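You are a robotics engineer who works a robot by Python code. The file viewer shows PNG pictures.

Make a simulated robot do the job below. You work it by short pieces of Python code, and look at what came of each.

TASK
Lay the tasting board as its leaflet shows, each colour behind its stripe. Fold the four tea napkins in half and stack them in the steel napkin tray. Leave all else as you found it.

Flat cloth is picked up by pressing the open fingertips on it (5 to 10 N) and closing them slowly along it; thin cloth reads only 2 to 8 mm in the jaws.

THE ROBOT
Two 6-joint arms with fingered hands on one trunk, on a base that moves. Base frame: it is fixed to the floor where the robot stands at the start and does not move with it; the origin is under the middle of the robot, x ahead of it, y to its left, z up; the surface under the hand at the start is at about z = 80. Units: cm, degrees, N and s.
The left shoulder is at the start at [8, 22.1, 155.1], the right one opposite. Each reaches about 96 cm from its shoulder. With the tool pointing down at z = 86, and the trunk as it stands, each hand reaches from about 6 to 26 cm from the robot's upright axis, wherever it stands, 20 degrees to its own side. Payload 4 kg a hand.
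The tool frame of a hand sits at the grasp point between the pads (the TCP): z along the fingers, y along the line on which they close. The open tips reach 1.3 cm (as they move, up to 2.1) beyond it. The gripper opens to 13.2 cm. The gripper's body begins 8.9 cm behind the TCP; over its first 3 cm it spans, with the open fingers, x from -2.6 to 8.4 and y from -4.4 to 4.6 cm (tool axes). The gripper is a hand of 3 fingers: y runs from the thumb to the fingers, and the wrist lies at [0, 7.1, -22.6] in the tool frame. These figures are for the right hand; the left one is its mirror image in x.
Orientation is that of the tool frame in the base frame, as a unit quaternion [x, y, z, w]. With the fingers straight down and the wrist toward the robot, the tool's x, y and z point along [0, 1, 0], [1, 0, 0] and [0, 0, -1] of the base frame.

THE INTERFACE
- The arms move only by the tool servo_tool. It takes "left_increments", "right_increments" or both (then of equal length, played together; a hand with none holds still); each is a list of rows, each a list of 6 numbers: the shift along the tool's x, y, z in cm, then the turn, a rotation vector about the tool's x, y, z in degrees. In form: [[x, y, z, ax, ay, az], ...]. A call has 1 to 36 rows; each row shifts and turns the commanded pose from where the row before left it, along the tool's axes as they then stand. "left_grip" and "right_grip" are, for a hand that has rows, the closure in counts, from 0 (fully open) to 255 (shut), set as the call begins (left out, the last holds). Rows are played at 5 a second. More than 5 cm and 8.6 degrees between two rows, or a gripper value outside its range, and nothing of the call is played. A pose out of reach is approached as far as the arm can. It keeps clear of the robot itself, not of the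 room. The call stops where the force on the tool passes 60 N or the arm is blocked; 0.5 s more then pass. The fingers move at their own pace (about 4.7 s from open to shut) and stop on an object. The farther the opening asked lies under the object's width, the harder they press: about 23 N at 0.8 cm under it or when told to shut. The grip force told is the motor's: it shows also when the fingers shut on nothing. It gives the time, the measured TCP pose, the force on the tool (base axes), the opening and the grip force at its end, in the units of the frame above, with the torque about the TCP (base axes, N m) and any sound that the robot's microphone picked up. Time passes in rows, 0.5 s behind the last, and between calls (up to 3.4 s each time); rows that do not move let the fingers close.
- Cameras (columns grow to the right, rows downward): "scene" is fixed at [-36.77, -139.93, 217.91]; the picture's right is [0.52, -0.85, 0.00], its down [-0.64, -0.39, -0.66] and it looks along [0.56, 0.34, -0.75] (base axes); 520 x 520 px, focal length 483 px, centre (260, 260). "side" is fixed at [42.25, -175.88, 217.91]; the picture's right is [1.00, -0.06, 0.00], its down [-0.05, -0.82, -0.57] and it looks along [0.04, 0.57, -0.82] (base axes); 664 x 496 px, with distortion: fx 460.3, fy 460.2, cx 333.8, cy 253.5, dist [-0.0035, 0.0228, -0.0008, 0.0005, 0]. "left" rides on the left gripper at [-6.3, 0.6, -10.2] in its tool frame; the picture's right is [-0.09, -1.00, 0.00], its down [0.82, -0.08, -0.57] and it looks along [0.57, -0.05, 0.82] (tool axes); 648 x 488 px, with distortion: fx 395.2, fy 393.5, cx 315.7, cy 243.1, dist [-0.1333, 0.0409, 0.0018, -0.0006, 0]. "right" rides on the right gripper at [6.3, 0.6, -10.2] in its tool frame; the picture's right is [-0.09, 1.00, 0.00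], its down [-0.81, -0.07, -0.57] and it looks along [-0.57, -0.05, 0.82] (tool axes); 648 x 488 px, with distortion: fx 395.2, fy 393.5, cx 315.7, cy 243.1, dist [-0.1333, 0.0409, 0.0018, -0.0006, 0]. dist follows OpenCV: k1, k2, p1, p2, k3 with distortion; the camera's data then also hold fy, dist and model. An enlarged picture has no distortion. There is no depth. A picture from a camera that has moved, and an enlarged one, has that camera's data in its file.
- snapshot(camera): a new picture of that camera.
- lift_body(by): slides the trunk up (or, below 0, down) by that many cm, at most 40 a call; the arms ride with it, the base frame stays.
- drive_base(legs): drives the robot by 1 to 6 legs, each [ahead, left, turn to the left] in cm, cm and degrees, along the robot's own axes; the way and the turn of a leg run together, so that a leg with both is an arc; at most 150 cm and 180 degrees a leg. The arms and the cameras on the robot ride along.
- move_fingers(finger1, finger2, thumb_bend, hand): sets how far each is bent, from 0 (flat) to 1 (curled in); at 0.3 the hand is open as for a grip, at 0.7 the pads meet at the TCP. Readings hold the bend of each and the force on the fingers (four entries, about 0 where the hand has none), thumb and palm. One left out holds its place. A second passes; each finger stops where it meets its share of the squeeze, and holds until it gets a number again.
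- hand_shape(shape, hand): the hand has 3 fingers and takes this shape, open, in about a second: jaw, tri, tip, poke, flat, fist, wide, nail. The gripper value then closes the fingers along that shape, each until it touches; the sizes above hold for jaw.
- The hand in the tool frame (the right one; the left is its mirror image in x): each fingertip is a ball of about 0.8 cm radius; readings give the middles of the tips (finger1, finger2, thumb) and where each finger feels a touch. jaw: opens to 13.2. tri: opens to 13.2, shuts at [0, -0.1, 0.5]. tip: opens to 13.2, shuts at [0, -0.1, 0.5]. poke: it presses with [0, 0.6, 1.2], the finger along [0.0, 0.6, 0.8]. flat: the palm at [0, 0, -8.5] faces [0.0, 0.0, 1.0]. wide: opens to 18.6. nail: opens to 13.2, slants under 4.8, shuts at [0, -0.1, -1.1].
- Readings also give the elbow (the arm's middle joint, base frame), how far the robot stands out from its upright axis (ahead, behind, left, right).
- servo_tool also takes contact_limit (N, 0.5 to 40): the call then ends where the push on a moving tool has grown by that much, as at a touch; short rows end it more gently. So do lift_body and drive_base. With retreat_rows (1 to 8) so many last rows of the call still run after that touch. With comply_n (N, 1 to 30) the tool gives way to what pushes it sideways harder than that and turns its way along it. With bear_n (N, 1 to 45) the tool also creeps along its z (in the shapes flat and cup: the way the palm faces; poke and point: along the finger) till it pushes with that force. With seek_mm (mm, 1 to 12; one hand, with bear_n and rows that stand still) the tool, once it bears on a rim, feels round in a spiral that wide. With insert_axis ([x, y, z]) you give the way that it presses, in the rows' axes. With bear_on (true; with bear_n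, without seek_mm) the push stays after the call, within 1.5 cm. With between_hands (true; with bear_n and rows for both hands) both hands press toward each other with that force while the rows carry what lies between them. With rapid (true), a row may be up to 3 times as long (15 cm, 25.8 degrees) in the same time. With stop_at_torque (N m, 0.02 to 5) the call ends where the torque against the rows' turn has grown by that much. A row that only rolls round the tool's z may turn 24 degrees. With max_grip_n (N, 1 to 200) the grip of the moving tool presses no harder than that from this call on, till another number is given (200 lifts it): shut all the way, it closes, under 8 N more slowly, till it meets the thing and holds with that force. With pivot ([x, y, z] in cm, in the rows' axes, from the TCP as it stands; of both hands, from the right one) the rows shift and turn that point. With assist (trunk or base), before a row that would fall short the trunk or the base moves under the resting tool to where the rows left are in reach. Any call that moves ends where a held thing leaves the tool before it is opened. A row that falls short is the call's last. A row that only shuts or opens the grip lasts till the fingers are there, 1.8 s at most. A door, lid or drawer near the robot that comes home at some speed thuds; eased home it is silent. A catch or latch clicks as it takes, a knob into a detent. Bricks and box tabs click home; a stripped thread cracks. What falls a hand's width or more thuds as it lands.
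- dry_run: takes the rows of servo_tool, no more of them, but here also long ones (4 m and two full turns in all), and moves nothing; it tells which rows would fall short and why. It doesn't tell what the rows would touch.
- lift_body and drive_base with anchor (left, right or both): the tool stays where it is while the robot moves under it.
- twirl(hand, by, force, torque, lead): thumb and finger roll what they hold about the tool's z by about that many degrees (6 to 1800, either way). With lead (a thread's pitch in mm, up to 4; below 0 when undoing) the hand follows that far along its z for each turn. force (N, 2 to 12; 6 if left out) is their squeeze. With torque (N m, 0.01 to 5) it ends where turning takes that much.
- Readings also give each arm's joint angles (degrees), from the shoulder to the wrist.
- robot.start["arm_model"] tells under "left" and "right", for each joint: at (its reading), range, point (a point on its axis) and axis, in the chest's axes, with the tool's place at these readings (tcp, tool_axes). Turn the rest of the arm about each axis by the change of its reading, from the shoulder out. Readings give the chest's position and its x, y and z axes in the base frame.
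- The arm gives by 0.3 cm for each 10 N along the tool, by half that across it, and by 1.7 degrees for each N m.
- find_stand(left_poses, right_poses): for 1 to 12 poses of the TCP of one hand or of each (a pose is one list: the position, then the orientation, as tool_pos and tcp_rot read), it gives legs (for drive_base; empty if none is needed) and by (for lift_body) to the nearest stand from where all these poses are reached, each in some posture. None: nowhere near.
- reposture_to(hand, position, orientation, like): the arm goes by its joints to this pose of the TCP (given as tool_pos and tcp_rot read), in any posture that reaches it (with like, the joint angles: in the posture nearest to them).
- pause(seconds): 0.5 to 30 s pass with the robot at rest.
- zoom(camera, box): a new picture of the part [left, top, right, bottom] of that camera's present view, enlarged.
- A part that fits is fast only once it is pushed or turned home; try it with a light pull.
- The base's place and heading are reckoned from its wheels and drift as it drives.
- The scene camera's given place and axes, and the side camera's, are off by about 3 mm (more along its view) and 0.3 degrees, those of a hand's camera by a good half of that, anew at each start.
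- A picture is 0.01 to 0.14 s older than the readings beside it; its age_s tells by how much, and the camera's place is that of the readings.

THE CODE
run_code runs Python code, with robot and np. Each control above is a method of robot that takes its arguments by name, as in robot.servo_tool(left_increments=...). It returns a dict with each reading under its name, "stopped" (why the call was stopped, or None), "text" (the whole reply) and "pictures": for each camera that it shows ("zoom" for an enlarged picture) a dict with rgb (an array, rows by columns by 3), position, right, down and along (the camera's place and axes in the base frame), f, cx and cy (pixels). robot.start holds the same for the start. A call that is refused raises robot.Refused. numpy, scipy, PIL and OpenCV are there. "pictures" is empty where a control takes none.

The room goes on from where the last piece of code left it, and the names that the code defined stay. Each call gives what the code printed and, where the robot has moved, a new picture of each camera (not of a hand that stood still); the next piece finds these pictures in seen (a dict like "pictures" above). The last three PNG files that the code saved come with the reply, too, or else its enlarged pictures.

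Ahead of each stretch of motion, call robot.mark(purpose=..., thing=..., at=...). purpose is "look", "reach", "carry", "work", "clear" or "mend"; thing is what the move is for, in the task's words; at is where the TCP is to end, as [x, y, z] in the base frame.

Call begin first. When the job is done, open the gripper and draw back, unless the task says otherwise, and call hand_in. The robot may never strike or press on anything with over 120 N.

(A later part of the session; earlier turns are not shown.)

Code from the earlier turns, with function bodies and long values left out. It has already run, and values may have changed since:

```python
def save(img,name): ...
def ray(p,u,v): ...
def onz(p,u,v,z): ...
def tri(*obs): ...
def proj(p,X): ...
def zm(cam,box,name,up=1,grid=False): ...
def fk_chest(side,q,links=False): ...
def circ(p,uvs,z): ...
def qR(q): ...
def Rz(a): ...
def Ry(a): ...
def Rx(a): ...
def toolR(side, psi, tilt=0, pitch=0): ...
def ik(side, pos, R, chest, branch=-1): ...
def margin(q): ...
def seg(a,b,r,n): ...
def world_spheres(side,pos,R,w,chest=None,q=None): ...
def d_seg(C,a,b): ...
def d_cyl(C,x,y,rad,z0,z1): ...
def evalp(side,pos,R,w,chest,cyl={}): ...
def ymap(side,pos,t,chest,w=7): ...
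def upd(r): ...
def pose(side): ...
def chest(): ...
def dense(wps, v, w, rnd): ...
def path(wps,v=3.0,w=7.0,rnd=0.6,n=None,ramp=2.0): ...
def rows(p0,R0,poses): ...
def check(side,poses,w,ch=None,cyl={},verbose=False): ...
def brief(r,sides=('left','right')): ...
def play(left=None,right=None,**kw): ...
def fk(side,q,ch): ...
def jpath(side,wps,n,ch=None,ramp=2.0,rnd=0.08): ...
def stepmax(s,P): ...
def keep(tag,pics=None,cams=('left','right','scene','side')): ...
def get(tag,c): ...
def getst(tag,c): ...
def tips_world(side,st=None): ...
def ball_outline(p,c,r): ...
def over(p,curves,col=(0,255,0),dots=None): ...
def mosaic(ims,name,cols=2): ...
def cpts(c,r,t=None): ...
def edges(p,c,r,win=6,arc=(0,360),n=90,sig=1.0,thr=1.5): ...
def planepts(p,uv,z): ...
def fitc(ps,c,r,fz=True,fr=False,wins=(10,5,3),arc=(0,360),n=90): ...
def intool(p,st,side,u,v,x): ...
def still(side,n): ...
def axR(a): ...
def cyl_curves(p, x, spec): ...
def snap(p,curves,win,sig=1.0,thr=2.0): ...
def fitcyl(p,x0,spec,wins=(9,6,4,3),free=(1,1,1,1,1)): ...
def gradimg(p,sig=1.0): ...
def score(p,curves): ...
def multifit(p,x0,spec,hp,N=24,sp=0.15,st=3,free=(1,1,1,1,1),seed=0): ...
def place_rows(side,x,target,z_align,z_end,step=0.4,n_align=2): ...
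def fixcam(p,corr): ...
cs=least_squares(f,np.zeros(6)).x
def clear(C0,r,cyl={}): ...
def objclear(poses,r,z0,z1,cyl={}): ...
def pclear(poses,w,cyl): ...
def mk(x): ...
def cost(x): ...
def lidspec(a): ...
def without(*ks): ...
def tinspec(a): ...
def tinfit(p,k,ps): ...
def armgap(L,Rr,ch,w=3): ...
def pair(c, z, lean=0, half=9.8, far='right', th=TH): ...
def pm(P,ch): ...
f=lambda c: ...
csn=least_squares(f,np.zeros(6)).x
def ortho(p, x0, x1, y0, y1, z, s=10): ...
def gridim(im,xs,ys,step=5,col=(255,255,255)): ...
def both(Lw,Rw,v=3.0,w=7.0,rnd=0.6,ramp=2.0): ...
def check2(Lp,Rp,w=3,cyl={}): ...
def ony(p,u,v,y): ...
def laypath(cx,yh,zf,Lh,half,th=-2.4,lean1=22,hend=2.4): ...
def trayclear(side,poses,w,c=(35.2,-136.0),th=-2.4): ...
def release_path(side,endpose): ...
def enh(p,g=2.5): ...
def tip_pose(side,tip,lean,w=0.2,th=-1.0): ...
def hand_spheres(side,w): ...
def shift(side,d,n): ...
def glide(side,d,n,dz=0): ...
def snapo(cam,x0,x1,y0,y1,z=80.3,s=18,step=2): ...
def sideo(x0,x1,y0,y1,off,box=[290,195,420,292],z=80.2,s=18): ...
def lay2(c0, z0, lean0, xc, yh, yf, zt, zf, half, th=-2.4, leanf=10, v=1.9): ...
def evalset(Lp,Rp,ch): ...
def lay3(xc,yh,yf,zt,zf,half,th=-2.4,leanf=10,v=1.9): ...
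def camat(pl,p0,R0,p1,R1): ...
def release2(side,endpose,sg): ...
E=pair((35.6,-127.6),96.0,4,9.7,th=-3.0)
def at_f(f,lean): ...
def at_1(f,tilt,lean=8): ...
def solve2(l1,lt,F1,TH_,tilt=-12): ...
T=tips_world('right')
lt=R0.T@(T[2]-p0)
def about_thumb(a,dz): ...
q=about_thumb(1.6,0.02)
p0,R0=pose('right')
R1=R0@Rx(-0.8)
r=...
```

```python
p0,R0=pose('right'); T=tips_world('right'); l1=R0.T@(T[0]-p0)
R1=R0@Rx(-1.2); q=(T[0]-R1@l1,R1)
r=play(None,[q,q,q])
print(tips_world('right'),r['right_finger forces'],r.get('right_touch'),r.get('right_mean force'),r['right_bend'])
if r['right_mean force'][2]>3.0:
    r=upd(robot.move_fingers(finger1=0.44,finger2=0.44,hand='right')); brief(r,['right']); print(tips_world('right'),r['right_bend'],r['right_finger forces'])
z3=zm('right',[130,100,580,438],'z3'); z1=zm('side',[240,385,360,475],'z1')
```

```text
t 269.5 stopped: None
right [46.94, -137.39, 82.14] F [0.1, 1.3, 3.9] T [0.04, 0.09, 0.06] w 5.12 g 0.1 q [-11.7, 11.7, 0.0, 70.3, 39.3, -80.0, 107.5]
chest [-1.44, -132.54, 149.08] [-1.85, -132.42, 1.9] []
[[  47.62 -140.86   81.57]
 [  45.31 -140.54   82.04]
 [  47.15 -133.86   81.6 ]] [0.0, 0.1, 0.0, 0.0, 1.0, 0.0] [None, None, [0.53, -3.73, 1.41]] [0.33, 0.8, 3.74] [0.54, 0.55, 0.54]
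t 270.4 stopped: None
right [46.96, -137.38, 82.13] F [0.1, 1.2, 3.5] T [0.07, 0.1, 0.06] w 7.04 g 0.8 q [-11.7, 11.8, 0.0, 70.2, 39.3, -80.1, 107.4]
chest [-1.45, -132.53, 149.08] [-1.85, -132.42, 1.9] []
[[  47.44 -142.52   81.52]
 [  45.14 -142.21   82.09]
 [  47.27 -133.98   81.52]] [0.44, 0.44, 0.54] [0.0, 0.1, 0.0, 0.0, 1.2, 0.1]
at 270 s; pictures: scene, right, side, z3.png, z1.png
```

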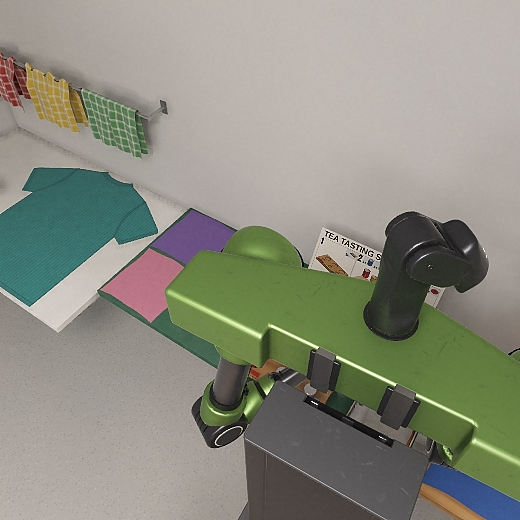

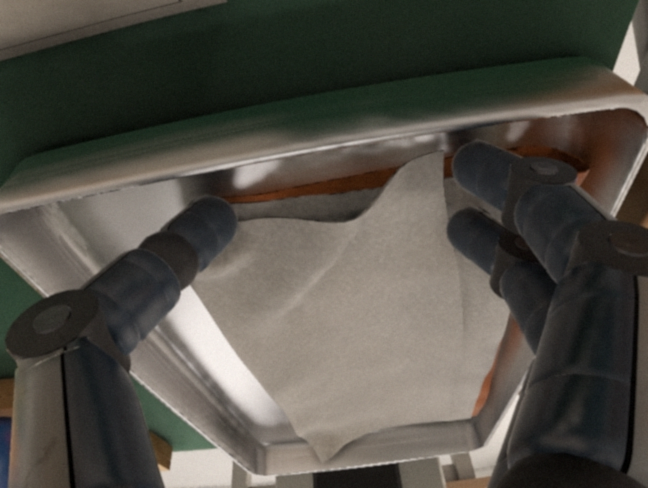

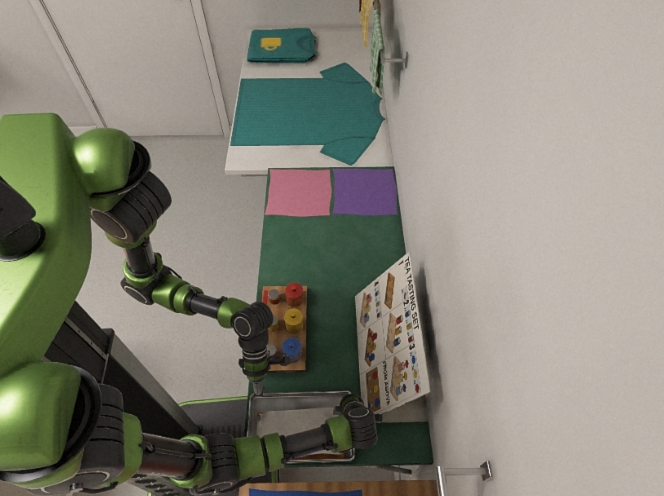

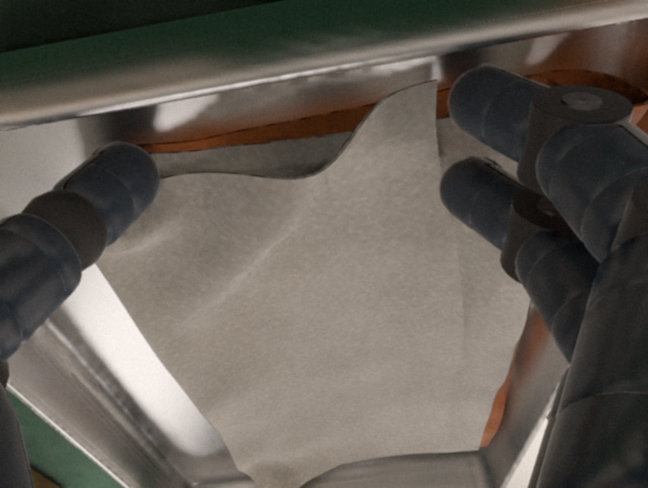

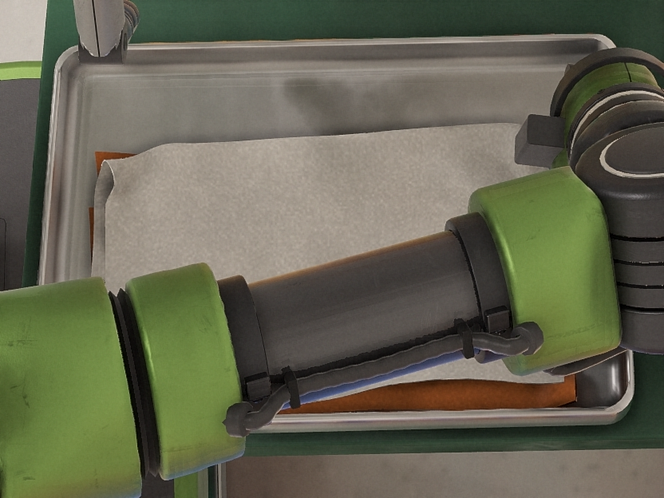

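```python
print('top corner',np.round(onz(z3,437,80,80.9),2))
p0,R0=pose('right')
Rp=path([(p0,R0),(p0+[-0.3,0.0,3.5],R0),E[1]],v=2.4,rnd=0.6,ramp=1.5)
print(len(Rp),min(armgap(pose('left'),b,chest(),4) for b in Rp)); check('right',Rp,4)
robot.mark(purpose='clear',thing='white tea napkin',at=[float(x) for x in np.round(E[1][0],1)])
r=play(None,Rp,right_grip=178)
if r['stopped']:
    p0,R0=pose('right'); r=play(None,path([(p0,R0),(np.array([p0[0]-0.2,p0[1],max(p0[2]+1,85.5)]),R0),E[1]],v=2.4,rnd=0.6,ramp=1.5),right_grip=178)
z3=zm('right',[350,0,648,225],'z3'); z1=zm('side',[240,385,360,475],'z1')
```

```text
top corner [  47.75 -141.71   80.9 ]
9 5.7136267601127155
right 9 rows; joint margin 30.1 at 3; clearance 1.9 (leaf) at 0; max dq 5
t 272.7 stopped: None
right [45.2, -128.11, 95.83] F [0.7, -0.6, -0.1] T [0.11, 0.11, 0.02] w 3.97 g 0.0 q [-23.5, 5.9, 0.0, 100.1, 37.7, -83.4, 121.5]
chest [-1.43, -132.52, 149.08] [-1.85, -132.42, 1.9] []
at 273 s; pictures: scene, right, side, z3.png, z1.png
```

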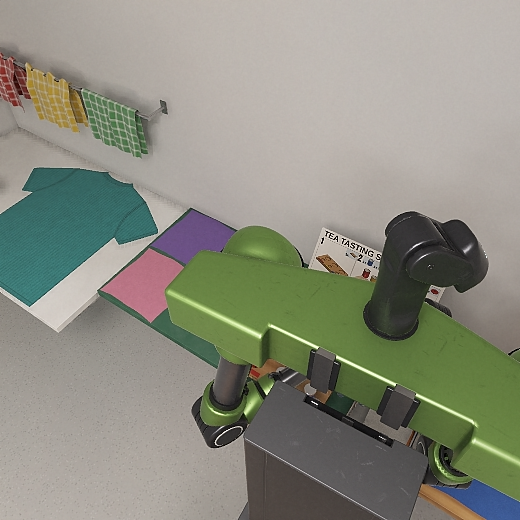

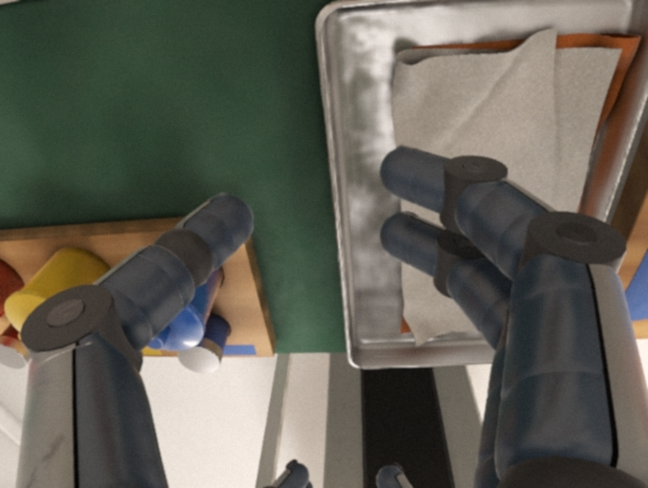

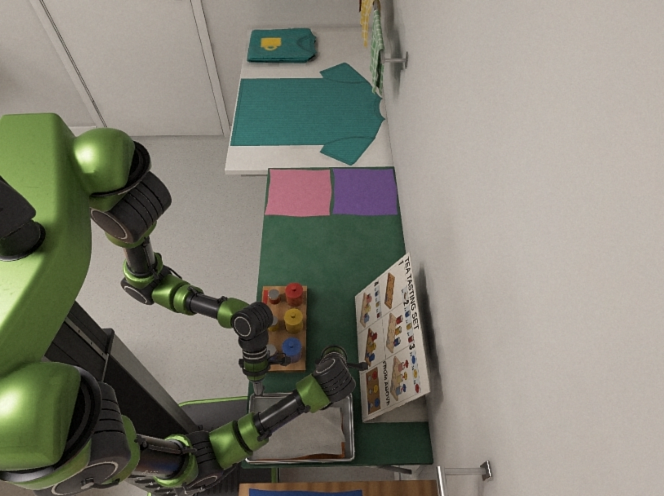

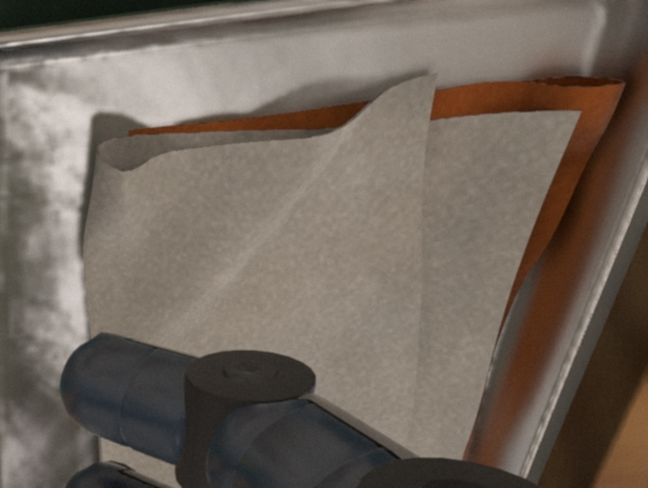

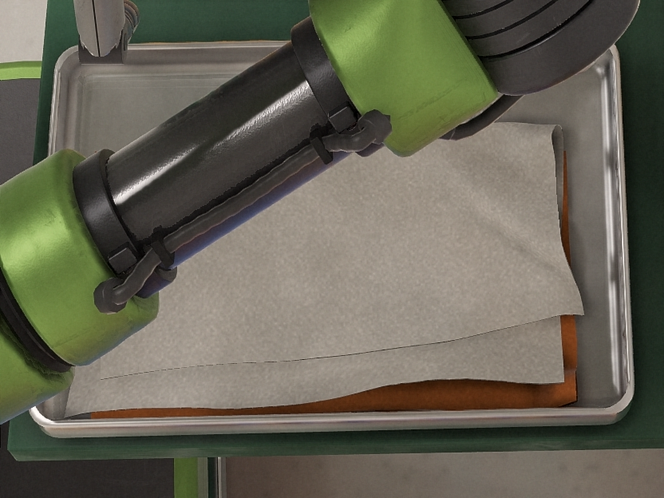

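```python
s1=fixcam(z1,cs); s1['position']=s1['position']+[0.25,0.65,0]
print('top far corner',tri((s1,583,315),(z3,436,74)),'bottom',tri((s1,563,383),(z3,580,111)))
robot.mark(purpose='reach',thing='pink tea napkin',at=[26.4,-43.6,81.4])
r=upd(robot.drive_base(legs=[[2.3,77.3,0]])); brief(r)
```

```text
top far corner (array([  47.81, -141.65,   80.98]), [0.0, 0.0]) bottom (array([  46.55, -145.04,   82.1 ]), [0.01, 0.01])
t 277.0 stopped: None
left [26.67, -48.84, 96.01] F [0.5, 1.0, 0.6] T [-0.14, 0.08, 0.01] w 3.91 g 0.0 q [-31.1, -21.8, 0.0, 128.5, 32.0, -89.2, 120.5]
right [45.95, -50.25, 95.81] F [-0.1, -0.5, 0.2] T [0.07, -0.02, 0.02] w 3.97 g 0.1 q [-23.4, 5.9, 0.0, 100.1, 37.8, -83.5, 121.5]
chest [-0.76, -53.57, 149.08] [-0.68, -53.69, 0.7] []
at 277 s; pictures: scene, right, left, side
```

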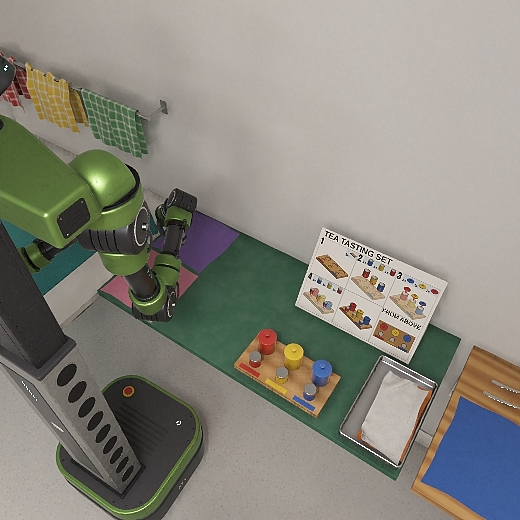

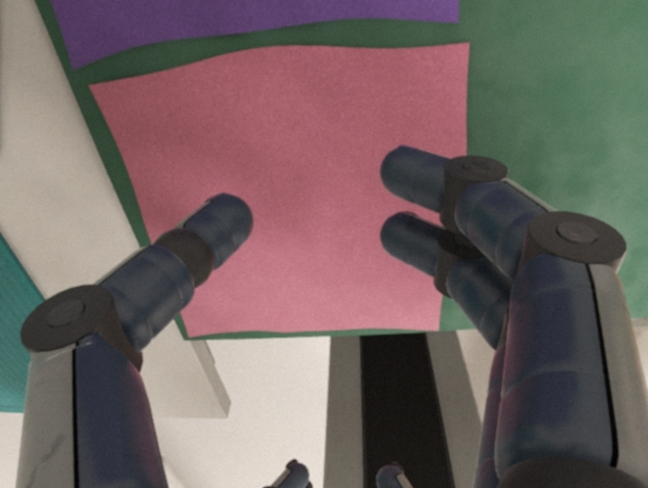

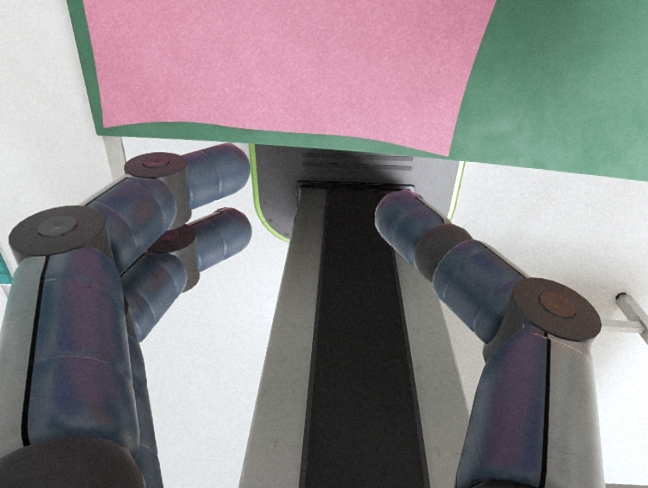

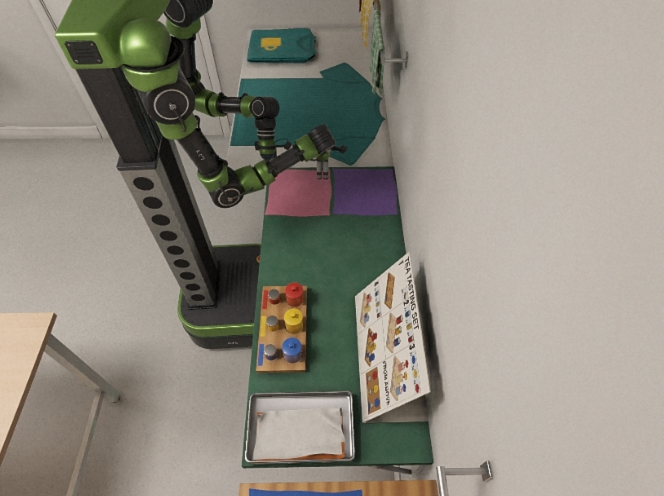

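```python
pl=seen['left']; pr=seen['right']
for n,p,uv in [('nearL',pl,(104,127)),('nearR',pl,(449,155)),('farL',pr,(90,86)),('farR',pr,(470,42)),('nearL r',pr,(189,335)),('nearR r',pr,(439,330)),('purple nearL',pr,(73,69)),('purple nearR',pr,(459,22))]:
    print(n,np.round(onz(p,*uv,80.3),2))
a=snapo('left',20,54,-61,-27); b=snapo('right',20,54,-61,-27)
mosaic([a,b],'m1.png',2)
z1=zm('side',[235,380,375,485],'z1'); z2=zm('scene',[330,345,450,475],'z2')
```

```text
nearL [ 24.16 -32.58  80.3 ]
nearR [ 22.88 -57.17  80.3 ]
farL [ 49.19 -34.26  80.3 ]
farR [ 47.9  -59.03  80.3 ]
nearL r [ 24.49 -32.67  80.3 ]
nearR r [ 22.88 -57.36  80.3 ]
purple nearL [ 50.5  -33.56  80.3 ]
purple nearR [ 49.11 -58.37  80.3 ]
at 277 s; pictures: m1.png, z1.png, z2.png
```

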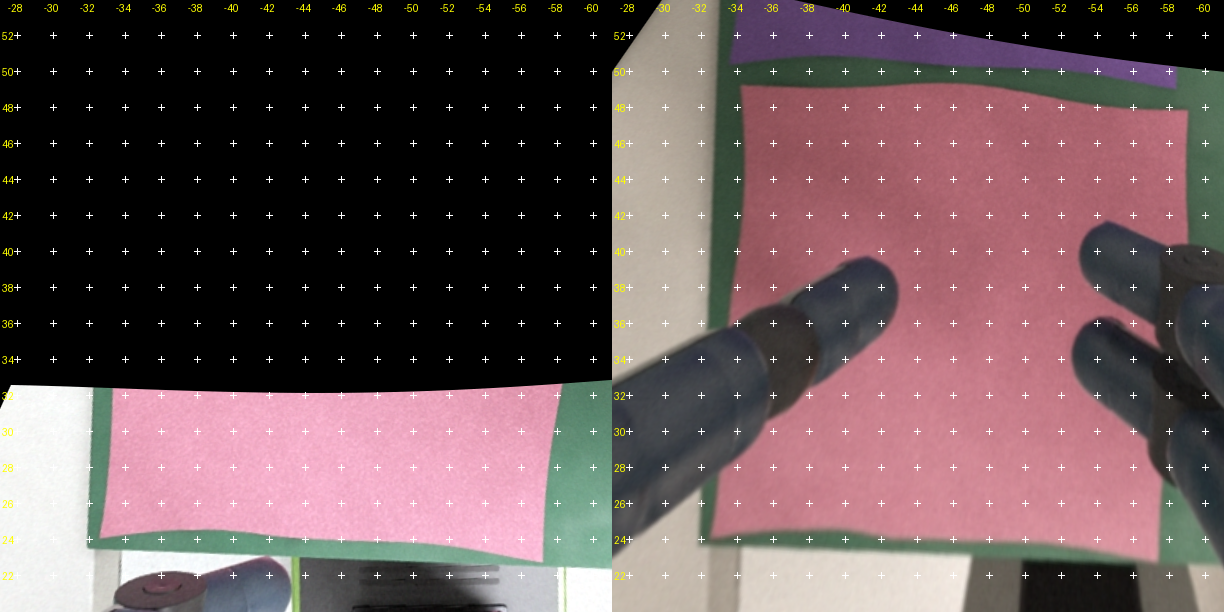

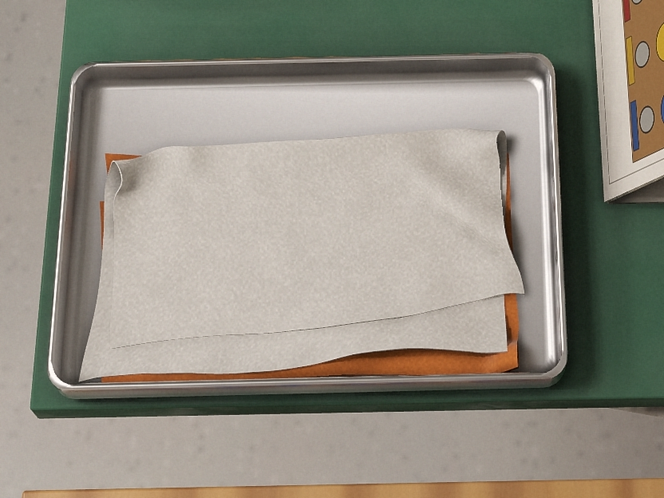

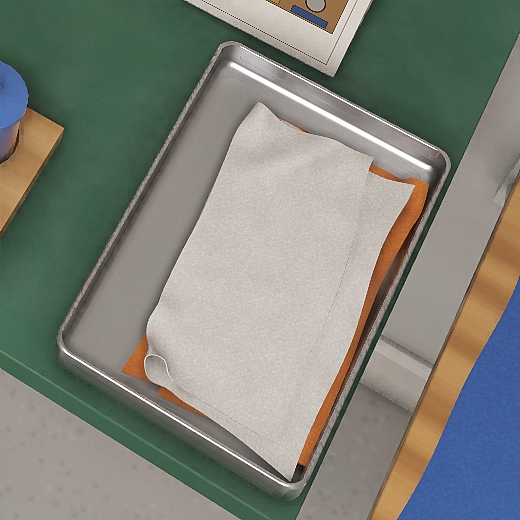

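```python
OFF=np.array([0.25,3.05,-0.3])+[0,-0.2,0]
GL=(np.array([27.2,-43.8,81.85]),toolR('left',86,0,-0.7)); GR=(np.array([46.45,-45.35,81.85]),toolR('right',-94,0,-0.7))
Lp,Rp=both([pose('left'),(GL[0]+[0,0,3.5],GL[1]),GL],[pose('right'),(GR[0]+[0,0,3.5],GR[1]),GR],v=2.0,rnd=0.6,ramp=2.5)
check2(Lp,Rp,w=4)
robot.mark(purpose='reach',thing='pink tea napkin',at=[27.2,-43.8,81.4])
r=play(Lp,Rp)
r=play(still('left',4),still('right',4),bear_n=7)
print(tips_world('left'),tips_world('right'))
a=snapo('left',20,54,-61,-27); b=snapo('right',20,54,-61,-27)
mosaic([a,b],'m1.png',2)
```

```text
left 11 rows; joint margin 19.5 at 0; clearance 36.4 (railL) at 0; max dq 4
right 11 rows; joint margin 32.0 at 0; clearance 20.7 (wall) at 10; max dq 4
arm gap 5.6 (np.float64(1.78), np.float64(0.47)) (np.float64(1.75), np.float64(0.64))
t 279.9 stopped: None
left [27.25, -43.95, 81.88] F [0.0, 0.9, 0.7] T [-0.13, 0.0, 0.02] w 3.91 g 0.1 q [-15.8, -24.1, 0.0, 105.8, 39.3, -76.4, 93.3]
right [46.51, -45.5, 81.85] F [0.6, 0.0, 0.6] T [-0.03, 0.11, 0.05] w 3.97 g 0.0 q [-30.7, 12.6, 0.0, 68.9, 36.2, -61.4, 113.3]
chest [-0.74, -53.88, 149.08] [-0.68, -53.74, 0.7] []
t 281.3 stopped: None
left [27.25, -44.06, 81.48] F [-2.2, 1.2, 7.9] T [-0.17, -0.03, 0.02] w 3.94 g 0.0 q [-15.5, -23.7, 0.0, 104.7, 39.8, -76.1, 92.6]
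right [46.51, -45.48, 81.48] F [0.7, -0.7, 7.9] T [-0.09, 0.12, 0.04] w 4.0 g 0.0 q [-30.7, 12.8, 0.0, 67.8, 36.6, -60.5, 112.5]
chest [-0.9, -53.93, 149.09] [-0.69, -53.74, 0.7] []
[[ 28.66 -41.4   80.97]
 [ 26.28 -41.08  80.91]
 [ 27.15 -46.94  81.03]] [[ 47.52 -48.36  80.98]
 [ 45.11 -48.22  80.99]
 [ 46.75 -42.54  81.13]]
at 281 s; pictures: scene, right, left, side, m1.png
```

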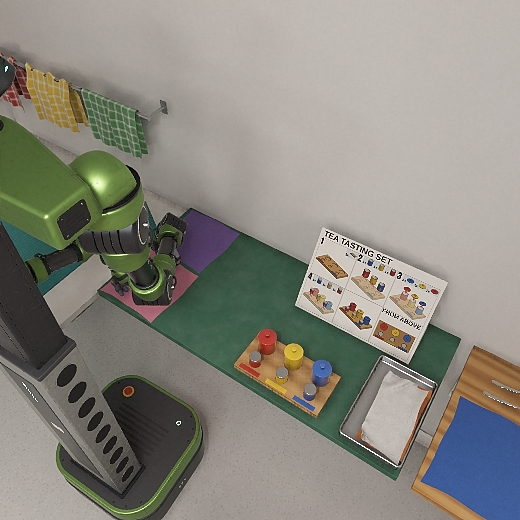

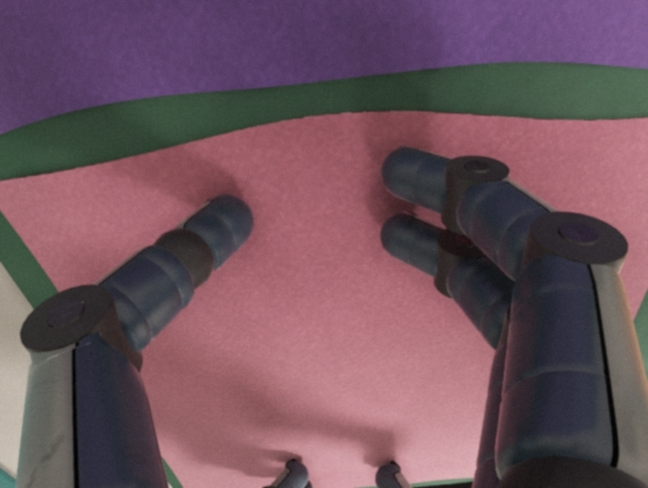

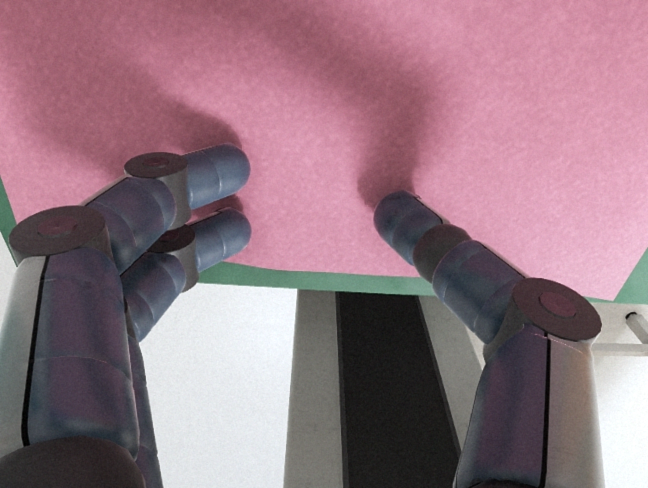

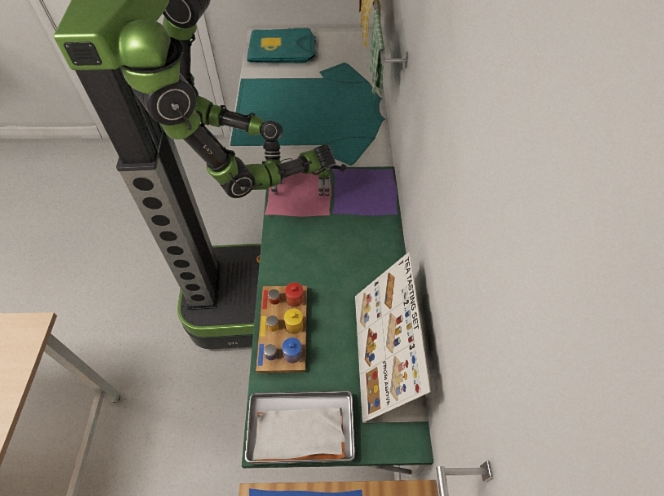

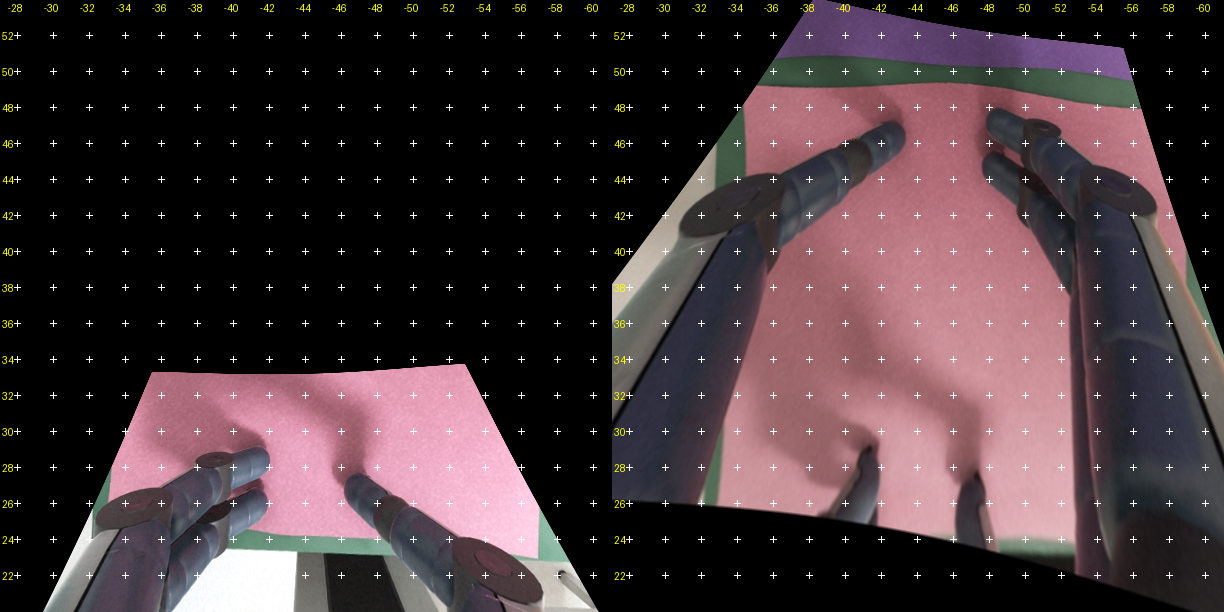

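```python
r=play(still('left',8),still('right',8),left_grip=255,right_grip=255,bear_n=7)
print(tips_world('left'),tips_world('right'))
a=snapo('left',20,54,-61,-27); b=snapo('right',20,54,-61,-27)
mosaic([a,b],'m1.png',2)
```

```text
t 283.5 stopped: stopped in row 1 (right hand): the held thing left the tool; the commanded pose is now the measured one
left [27.27, -44.03, 81.48] F [0.2, 0.5, 0.3] T [-0.07, 0.04, 0.01] w 1.43 g 23.2 q [-15.3, -23.7, 0.0, 104.8, 40.0, -76.3, 92.4]
right [46.48, -45.43, 81.39] F [0.1, 0.7, 5.6] T [0.06, 0.09, 0.03] w 0.68 g 0.1 q [-30.7, 12.8, 0.0, 67.8, 36.6, -60.5, 112.6]
chest [-0.8, -53.9, 149.07] [-0.68, -53.73, 0.7] []
[[ 28.5  -43.92  81.55]
 [ 26.06 -44.19  81.5 ]
 [ 27.24 -44.97  81.64]] [[ 47.59 -46.66  81.04]
 [ 45.26 -45.84  80.97]
 [ 46.6  -44.37  81.14]]
at 284 s; pictures: scene, right, left, side, m1.png
```

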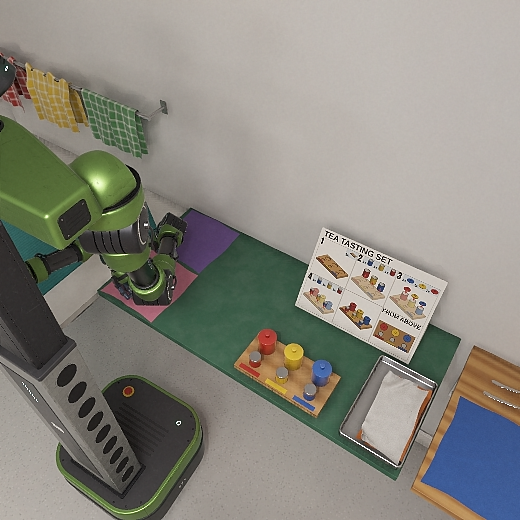

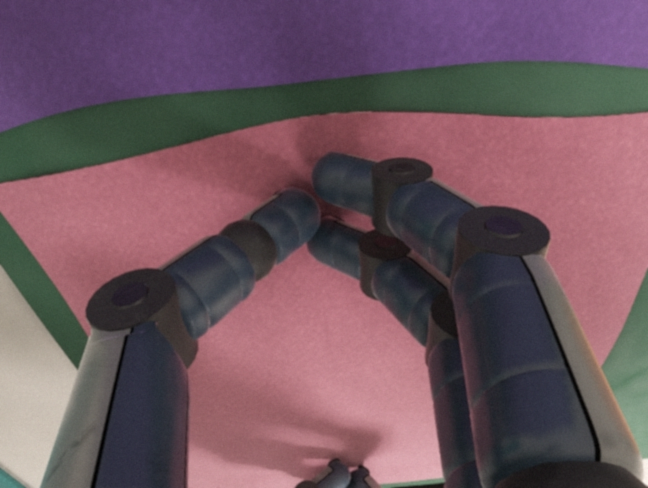

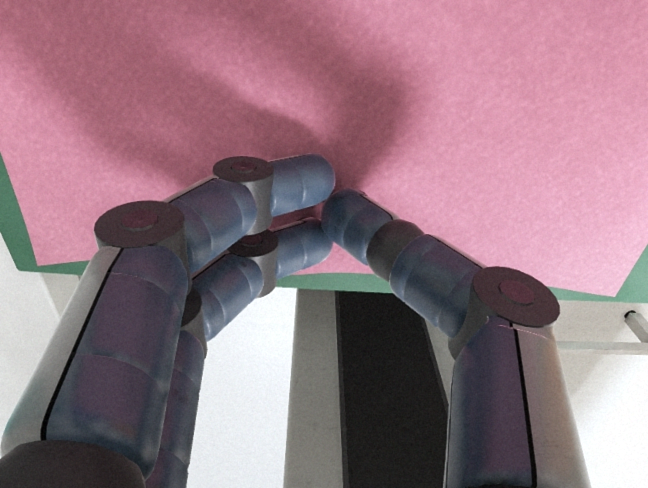

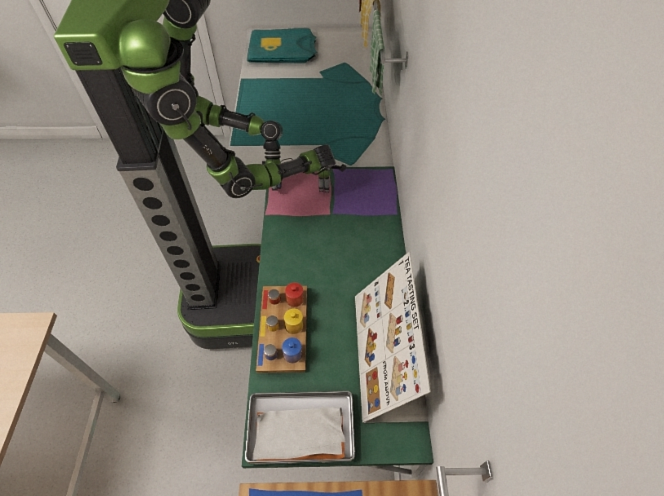

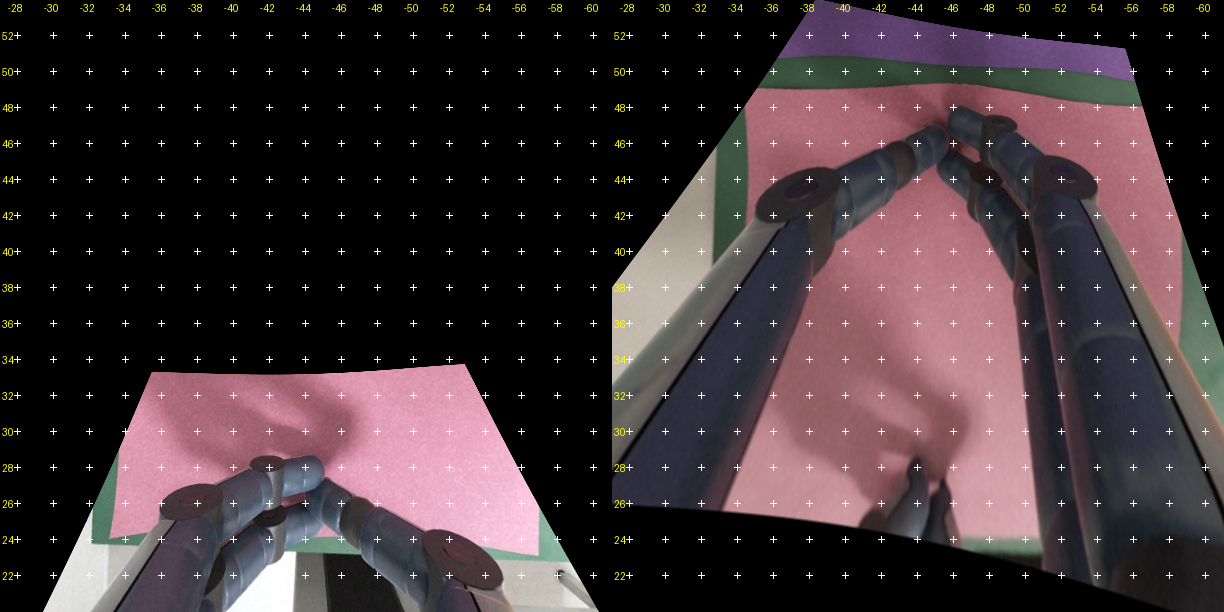

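```python
robot.mark(purpose='mend',thing='pink tea napkin (pinch slid off)',at=[27.2,-43.8,81.4])
HL=(np.array([27.2,-43.85,82.8]),GL[1]); HR=(np.array([46.45,-45.35,82.8]),GR[1])
Lp,Rp=both([pose('left'),HL],[pose('right'),HR],v=0.6,ramp=1)
Lp+= [HL]*4; Rp+=[HR]*4
r=play(Lp,Rp,left_grip=153,right_grip=153)
print(tips_world('left'),tips_world('right'))
a=snapo('left',20,54,-61,-27); b=snapo('right',20,54,-61,-27)
mosaic([a,b],'m1.png',2)
```

```text
t 285.9 stopped: None
left [27.23, -43.83, 82.86] F [-0.5, 0.7, 0.0] T [-0.11, -0.07, 0.02] w 5.21 g 0.1 q [-14.9, -24.5, 0.0, 107.6, 39.7, -78.2, 93.5]
right [46.44, -45.43, 82.6] F [0.2, -0.2, -0.2] T [0.02, 0.04, 0.02] w 5.39 g 0.0 q [-31.0, 12.6, 0.0, 70.4, 35.0, -62.8, 115.0]
chest [-0.74, -53.88, 149.08] [-0.68, -53.74, 0.7] []
[[ 28.68 -40.46  82.33]
 [ 26.24 -40.39  82.34]
 [ 27.06 -47.38  82.41]] [[ 47.42 -49.07  82.18]
 [ 44.97 -48.78  82.16]
 [ 46.61 -41.87  82.13]]
at 286 s; pictures: scene, right, left, side, m1.png
```

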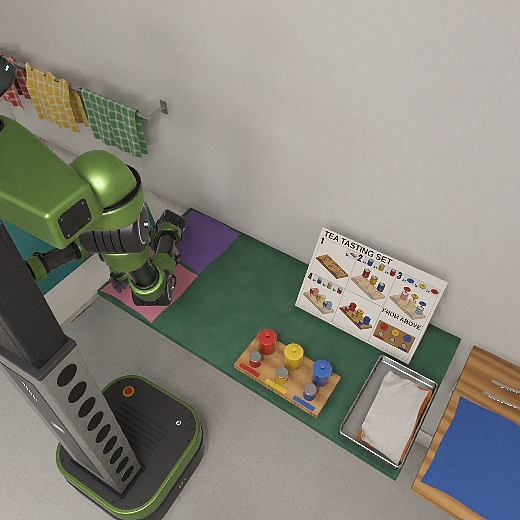

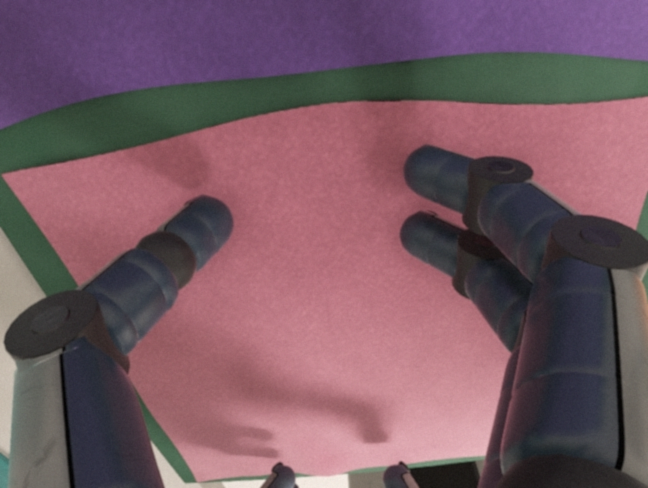

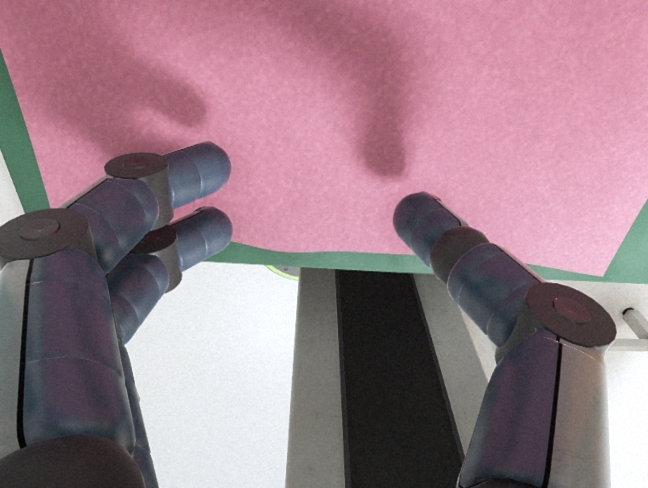

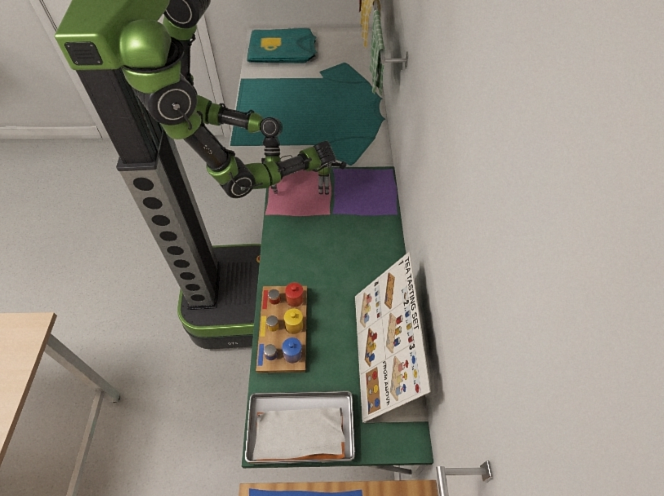

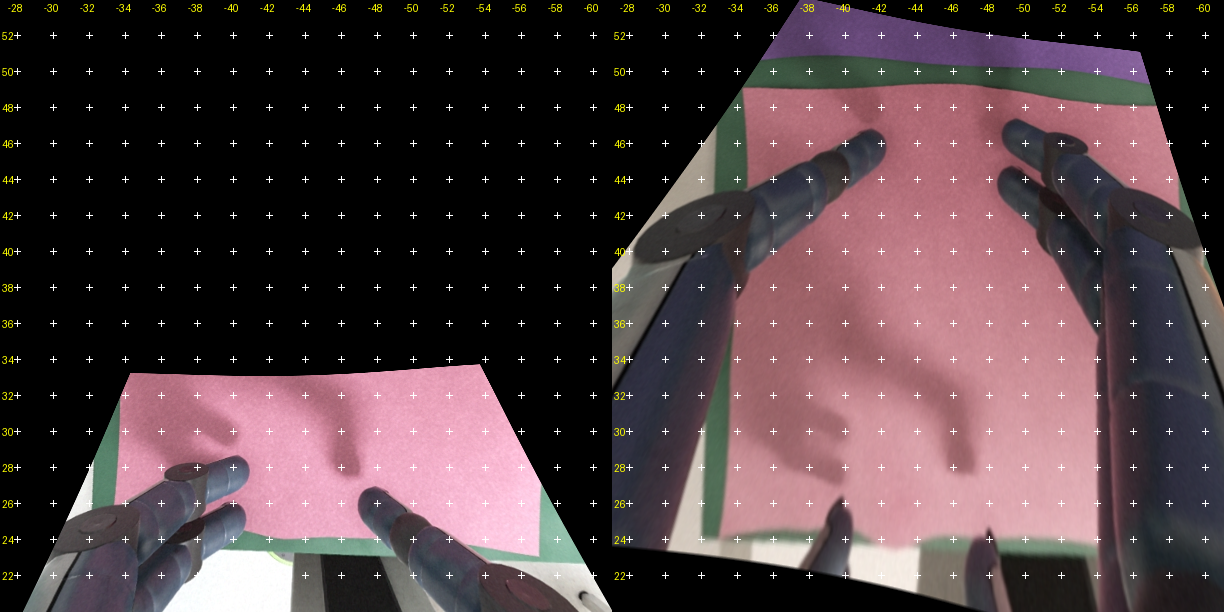

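```python
z3=zm('right',[230,420,400,488],'z3'); z4=zm('left',[170,190,450,330],'z4'); z2=zm('scene',[90,255,170,335],'z2')
```

```text
at 286 s; pictures: z3.png, z4.png, z2.png
```

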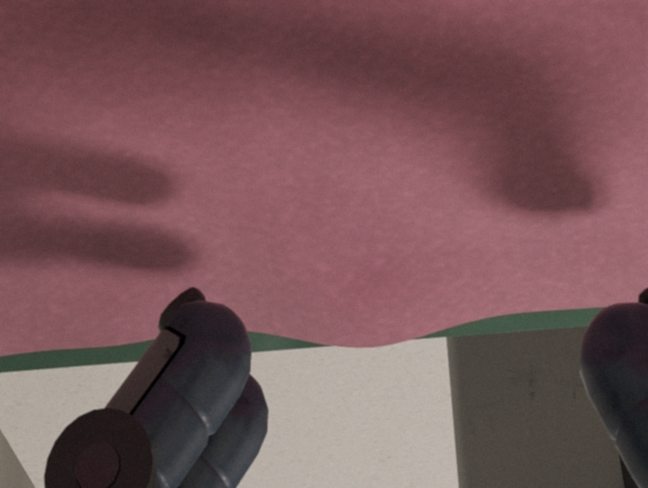

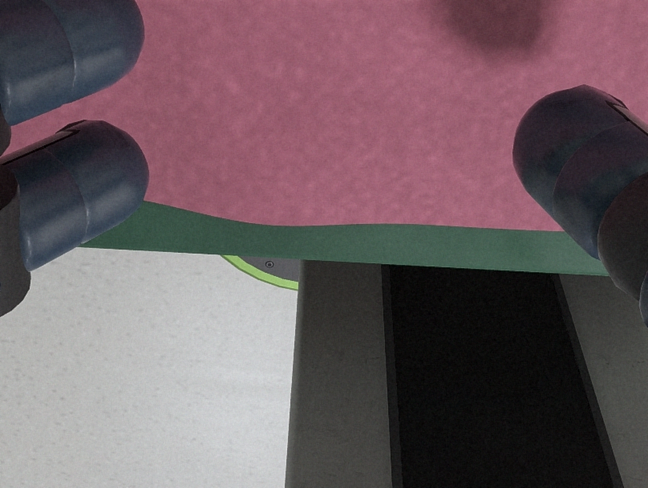

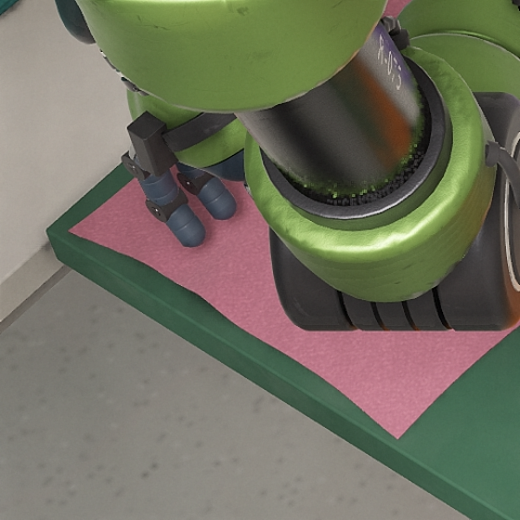

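```python
import cv2
def edge_profile(z,cols,r0,r1,zz=80.3):
    im=cv2.GaussianBlur(z['rgb'].astype(np.float32),(0,0),1.5); s=im[...,0]-im[...,1]
    out=[]
    for u in cols:
        c=s[r0:r1,u]; thr=0.5*np.median(c[:15])
        k=np.argmax(c<thr)
        if k==0: continue
        v=r0+k-1+(c[k-1]-thr)/(c[k-1]-c[k]); out.append(onz(z,u,v,zz)[:2])
    return np.array(out)
A=edge_profile(z3,list(range(5,130,8))+list(range(255,580,8)),270,400); B=edge_profile(z4,range(152,550,8),150,260)
import matplotlib; matplotlib.use('Agg'); import matplotlib.pyplot as plt
plt.figure(figsize=(10,5)); plt.plot(A[:,1],A[:,0],'r.-',label='right cam'); plt.plot(B[:,1],B[:,0],'b.-',label='left cam'); plt.grid(); plt.legend(); plt.savefig('prof.png')
print(z3['position'],z4['position'])
```

```text
Traceback (most recent call last):
  File "code170", line 12, in <module>
    import matplotlib; matplotlib.use('Agg'); import matplotlib.pyplot as plt
    ^^^^^^^^^^^^^^^^^
ModuleNotFoundError: No module named 'matplotlib'
at 286 s; pictures: none, as the robot has not moved
```

```python
print(z3['position'],z4['position'])
print(np.round(A[:,::-1],2).tolist()); print(np.round(B[:,::-1],2).tolist())
```

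```text
[ 52.82 -46.27  92.91] [ 33.57 -43.85  93.18]
[[-35.74, 24.62], [-35.9, 24.63], [-36.06, 24.65], [-36.22, 24.65], [-36.38, 24.66], [-36.53, 24.66], [-36.69, 24.66], [-36.84, 24.65], [-36.99, 24.63], [-37.15, 24.62], [-37.3, 24.61], [-37.45, 24.6], [-37.6, 24.59], [-37.76, 24.58], [-37.91, 24.58], [-38.07, 24.59], [-40.57, 24.57], [-40.71, 24.5], [-40.85, 24.42], [-40.98, 24.33], [-41.12, 24.22], [-41.26, 24.14], [-41.4, 24.05], [-41.53, 23.94], [-41.67, 23.84], [-41.81, 23.74], [-41.95, 23.67], [-42.1, 23.61], [-42.24, 23.55], [-42.39, 23.5], [-42.54, 23.48], [-42.69, 23.46], [-42.85, 23.48], [-43.01, 23.5], [-43.17, 23.55], [-43.33, 23.6], [-43.49, 23.66], [-43.65, 23.74], [-43.82, 23.82], [-43.98, 23.89], [-44.14, 23.96], [-44.3, 24.03], [-44.45, 24.08], [-44.61, 24.13], [-44.77, 24.18], [-44.92, 24.22], [-45.07, 24.25], [-45.23, 24.27], [-45.38, 24.28], [-45.53, 24.28], [-45.68, 24.29], [-45.82, 24.28], [-45.97, 24.27], [-46.12, 24.26], [-46.27, 24.25], [-46.42, 24.24], [-46.57, 24.22]]
[[-40.69, 24.52], [-40.83, 24.49], [-40.97, 24.46], [-41.1, 24.41], [-41.24, 24.38], [-41.38, 24.34], [-41.52, 24.31], [-41.66, 24.27], [-41.8, 24.23], [-41.94, 24.21], [-42.08, 24.17], [-42.22, 24.15], [-42.36, 24.12], [-42.51, 24.1], [-42.65, 24.09], [-42.79, 24.08], [-42.93, 24.08], [-43.08, 24.08], [-43.22, 24.08], [-43.36, 24.08], [-43.51, 24.09], [-43.65, 24.1], [-43.79, 24.11], [-43.93, 24.12], [-44.08, 24.13], [-44.22, 24.15], [-44.36, 24.15], [-44.5, 24.16], [-44.65, 24.17], [-44.79, 24.18], [-44.93, 24.18], [-45.07, 24.18], [-45.22, 24.18], [-45.36, 24.18], [-45.5, 24.18], [-45.65, 24.17], [-45.79, 24.16], [-45.93, 24.16], [-46.08, 24.15], [-46.22, 24.15], [-46.36, 24.14], [-46.51, 24.13], [-46.65, 24.13], [-46.79, 24.12], [-46.94, 24.12], [-47.08, 24.11], [-47.23, 24.08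], [-47.17, 25.51], [-47.3, 25.55], [-47.43, 25.59]]
at 286 s; pictures: none, as the robot has not moved
```

```python
zs=fixcam(robot.zoom(camera='side',box=[235,380,375,485])['pictures']['zoom'],cs); zc=fixcam(robot.zoom(camera='scene',box=[330,345,450,475])['pictures']['zoom'],csn)
ims=[]
for p in (zs,zc):
    im,xs,ys=ortho(p,18,52,-149,-127,81.2,s=25); ims.append(gridim(im,xs,ys,step=2))
mosaic(ims,'m1.png',2)
z2=zm('scene',[355,400,405,450],'z2')
print(zs['position'],zc['position'])
```

```text
[  42.64 -172.64  217.44] [ -36.5  -136.24  218.2 ]
at 286 s; pictures: m1.png, z2.png
```

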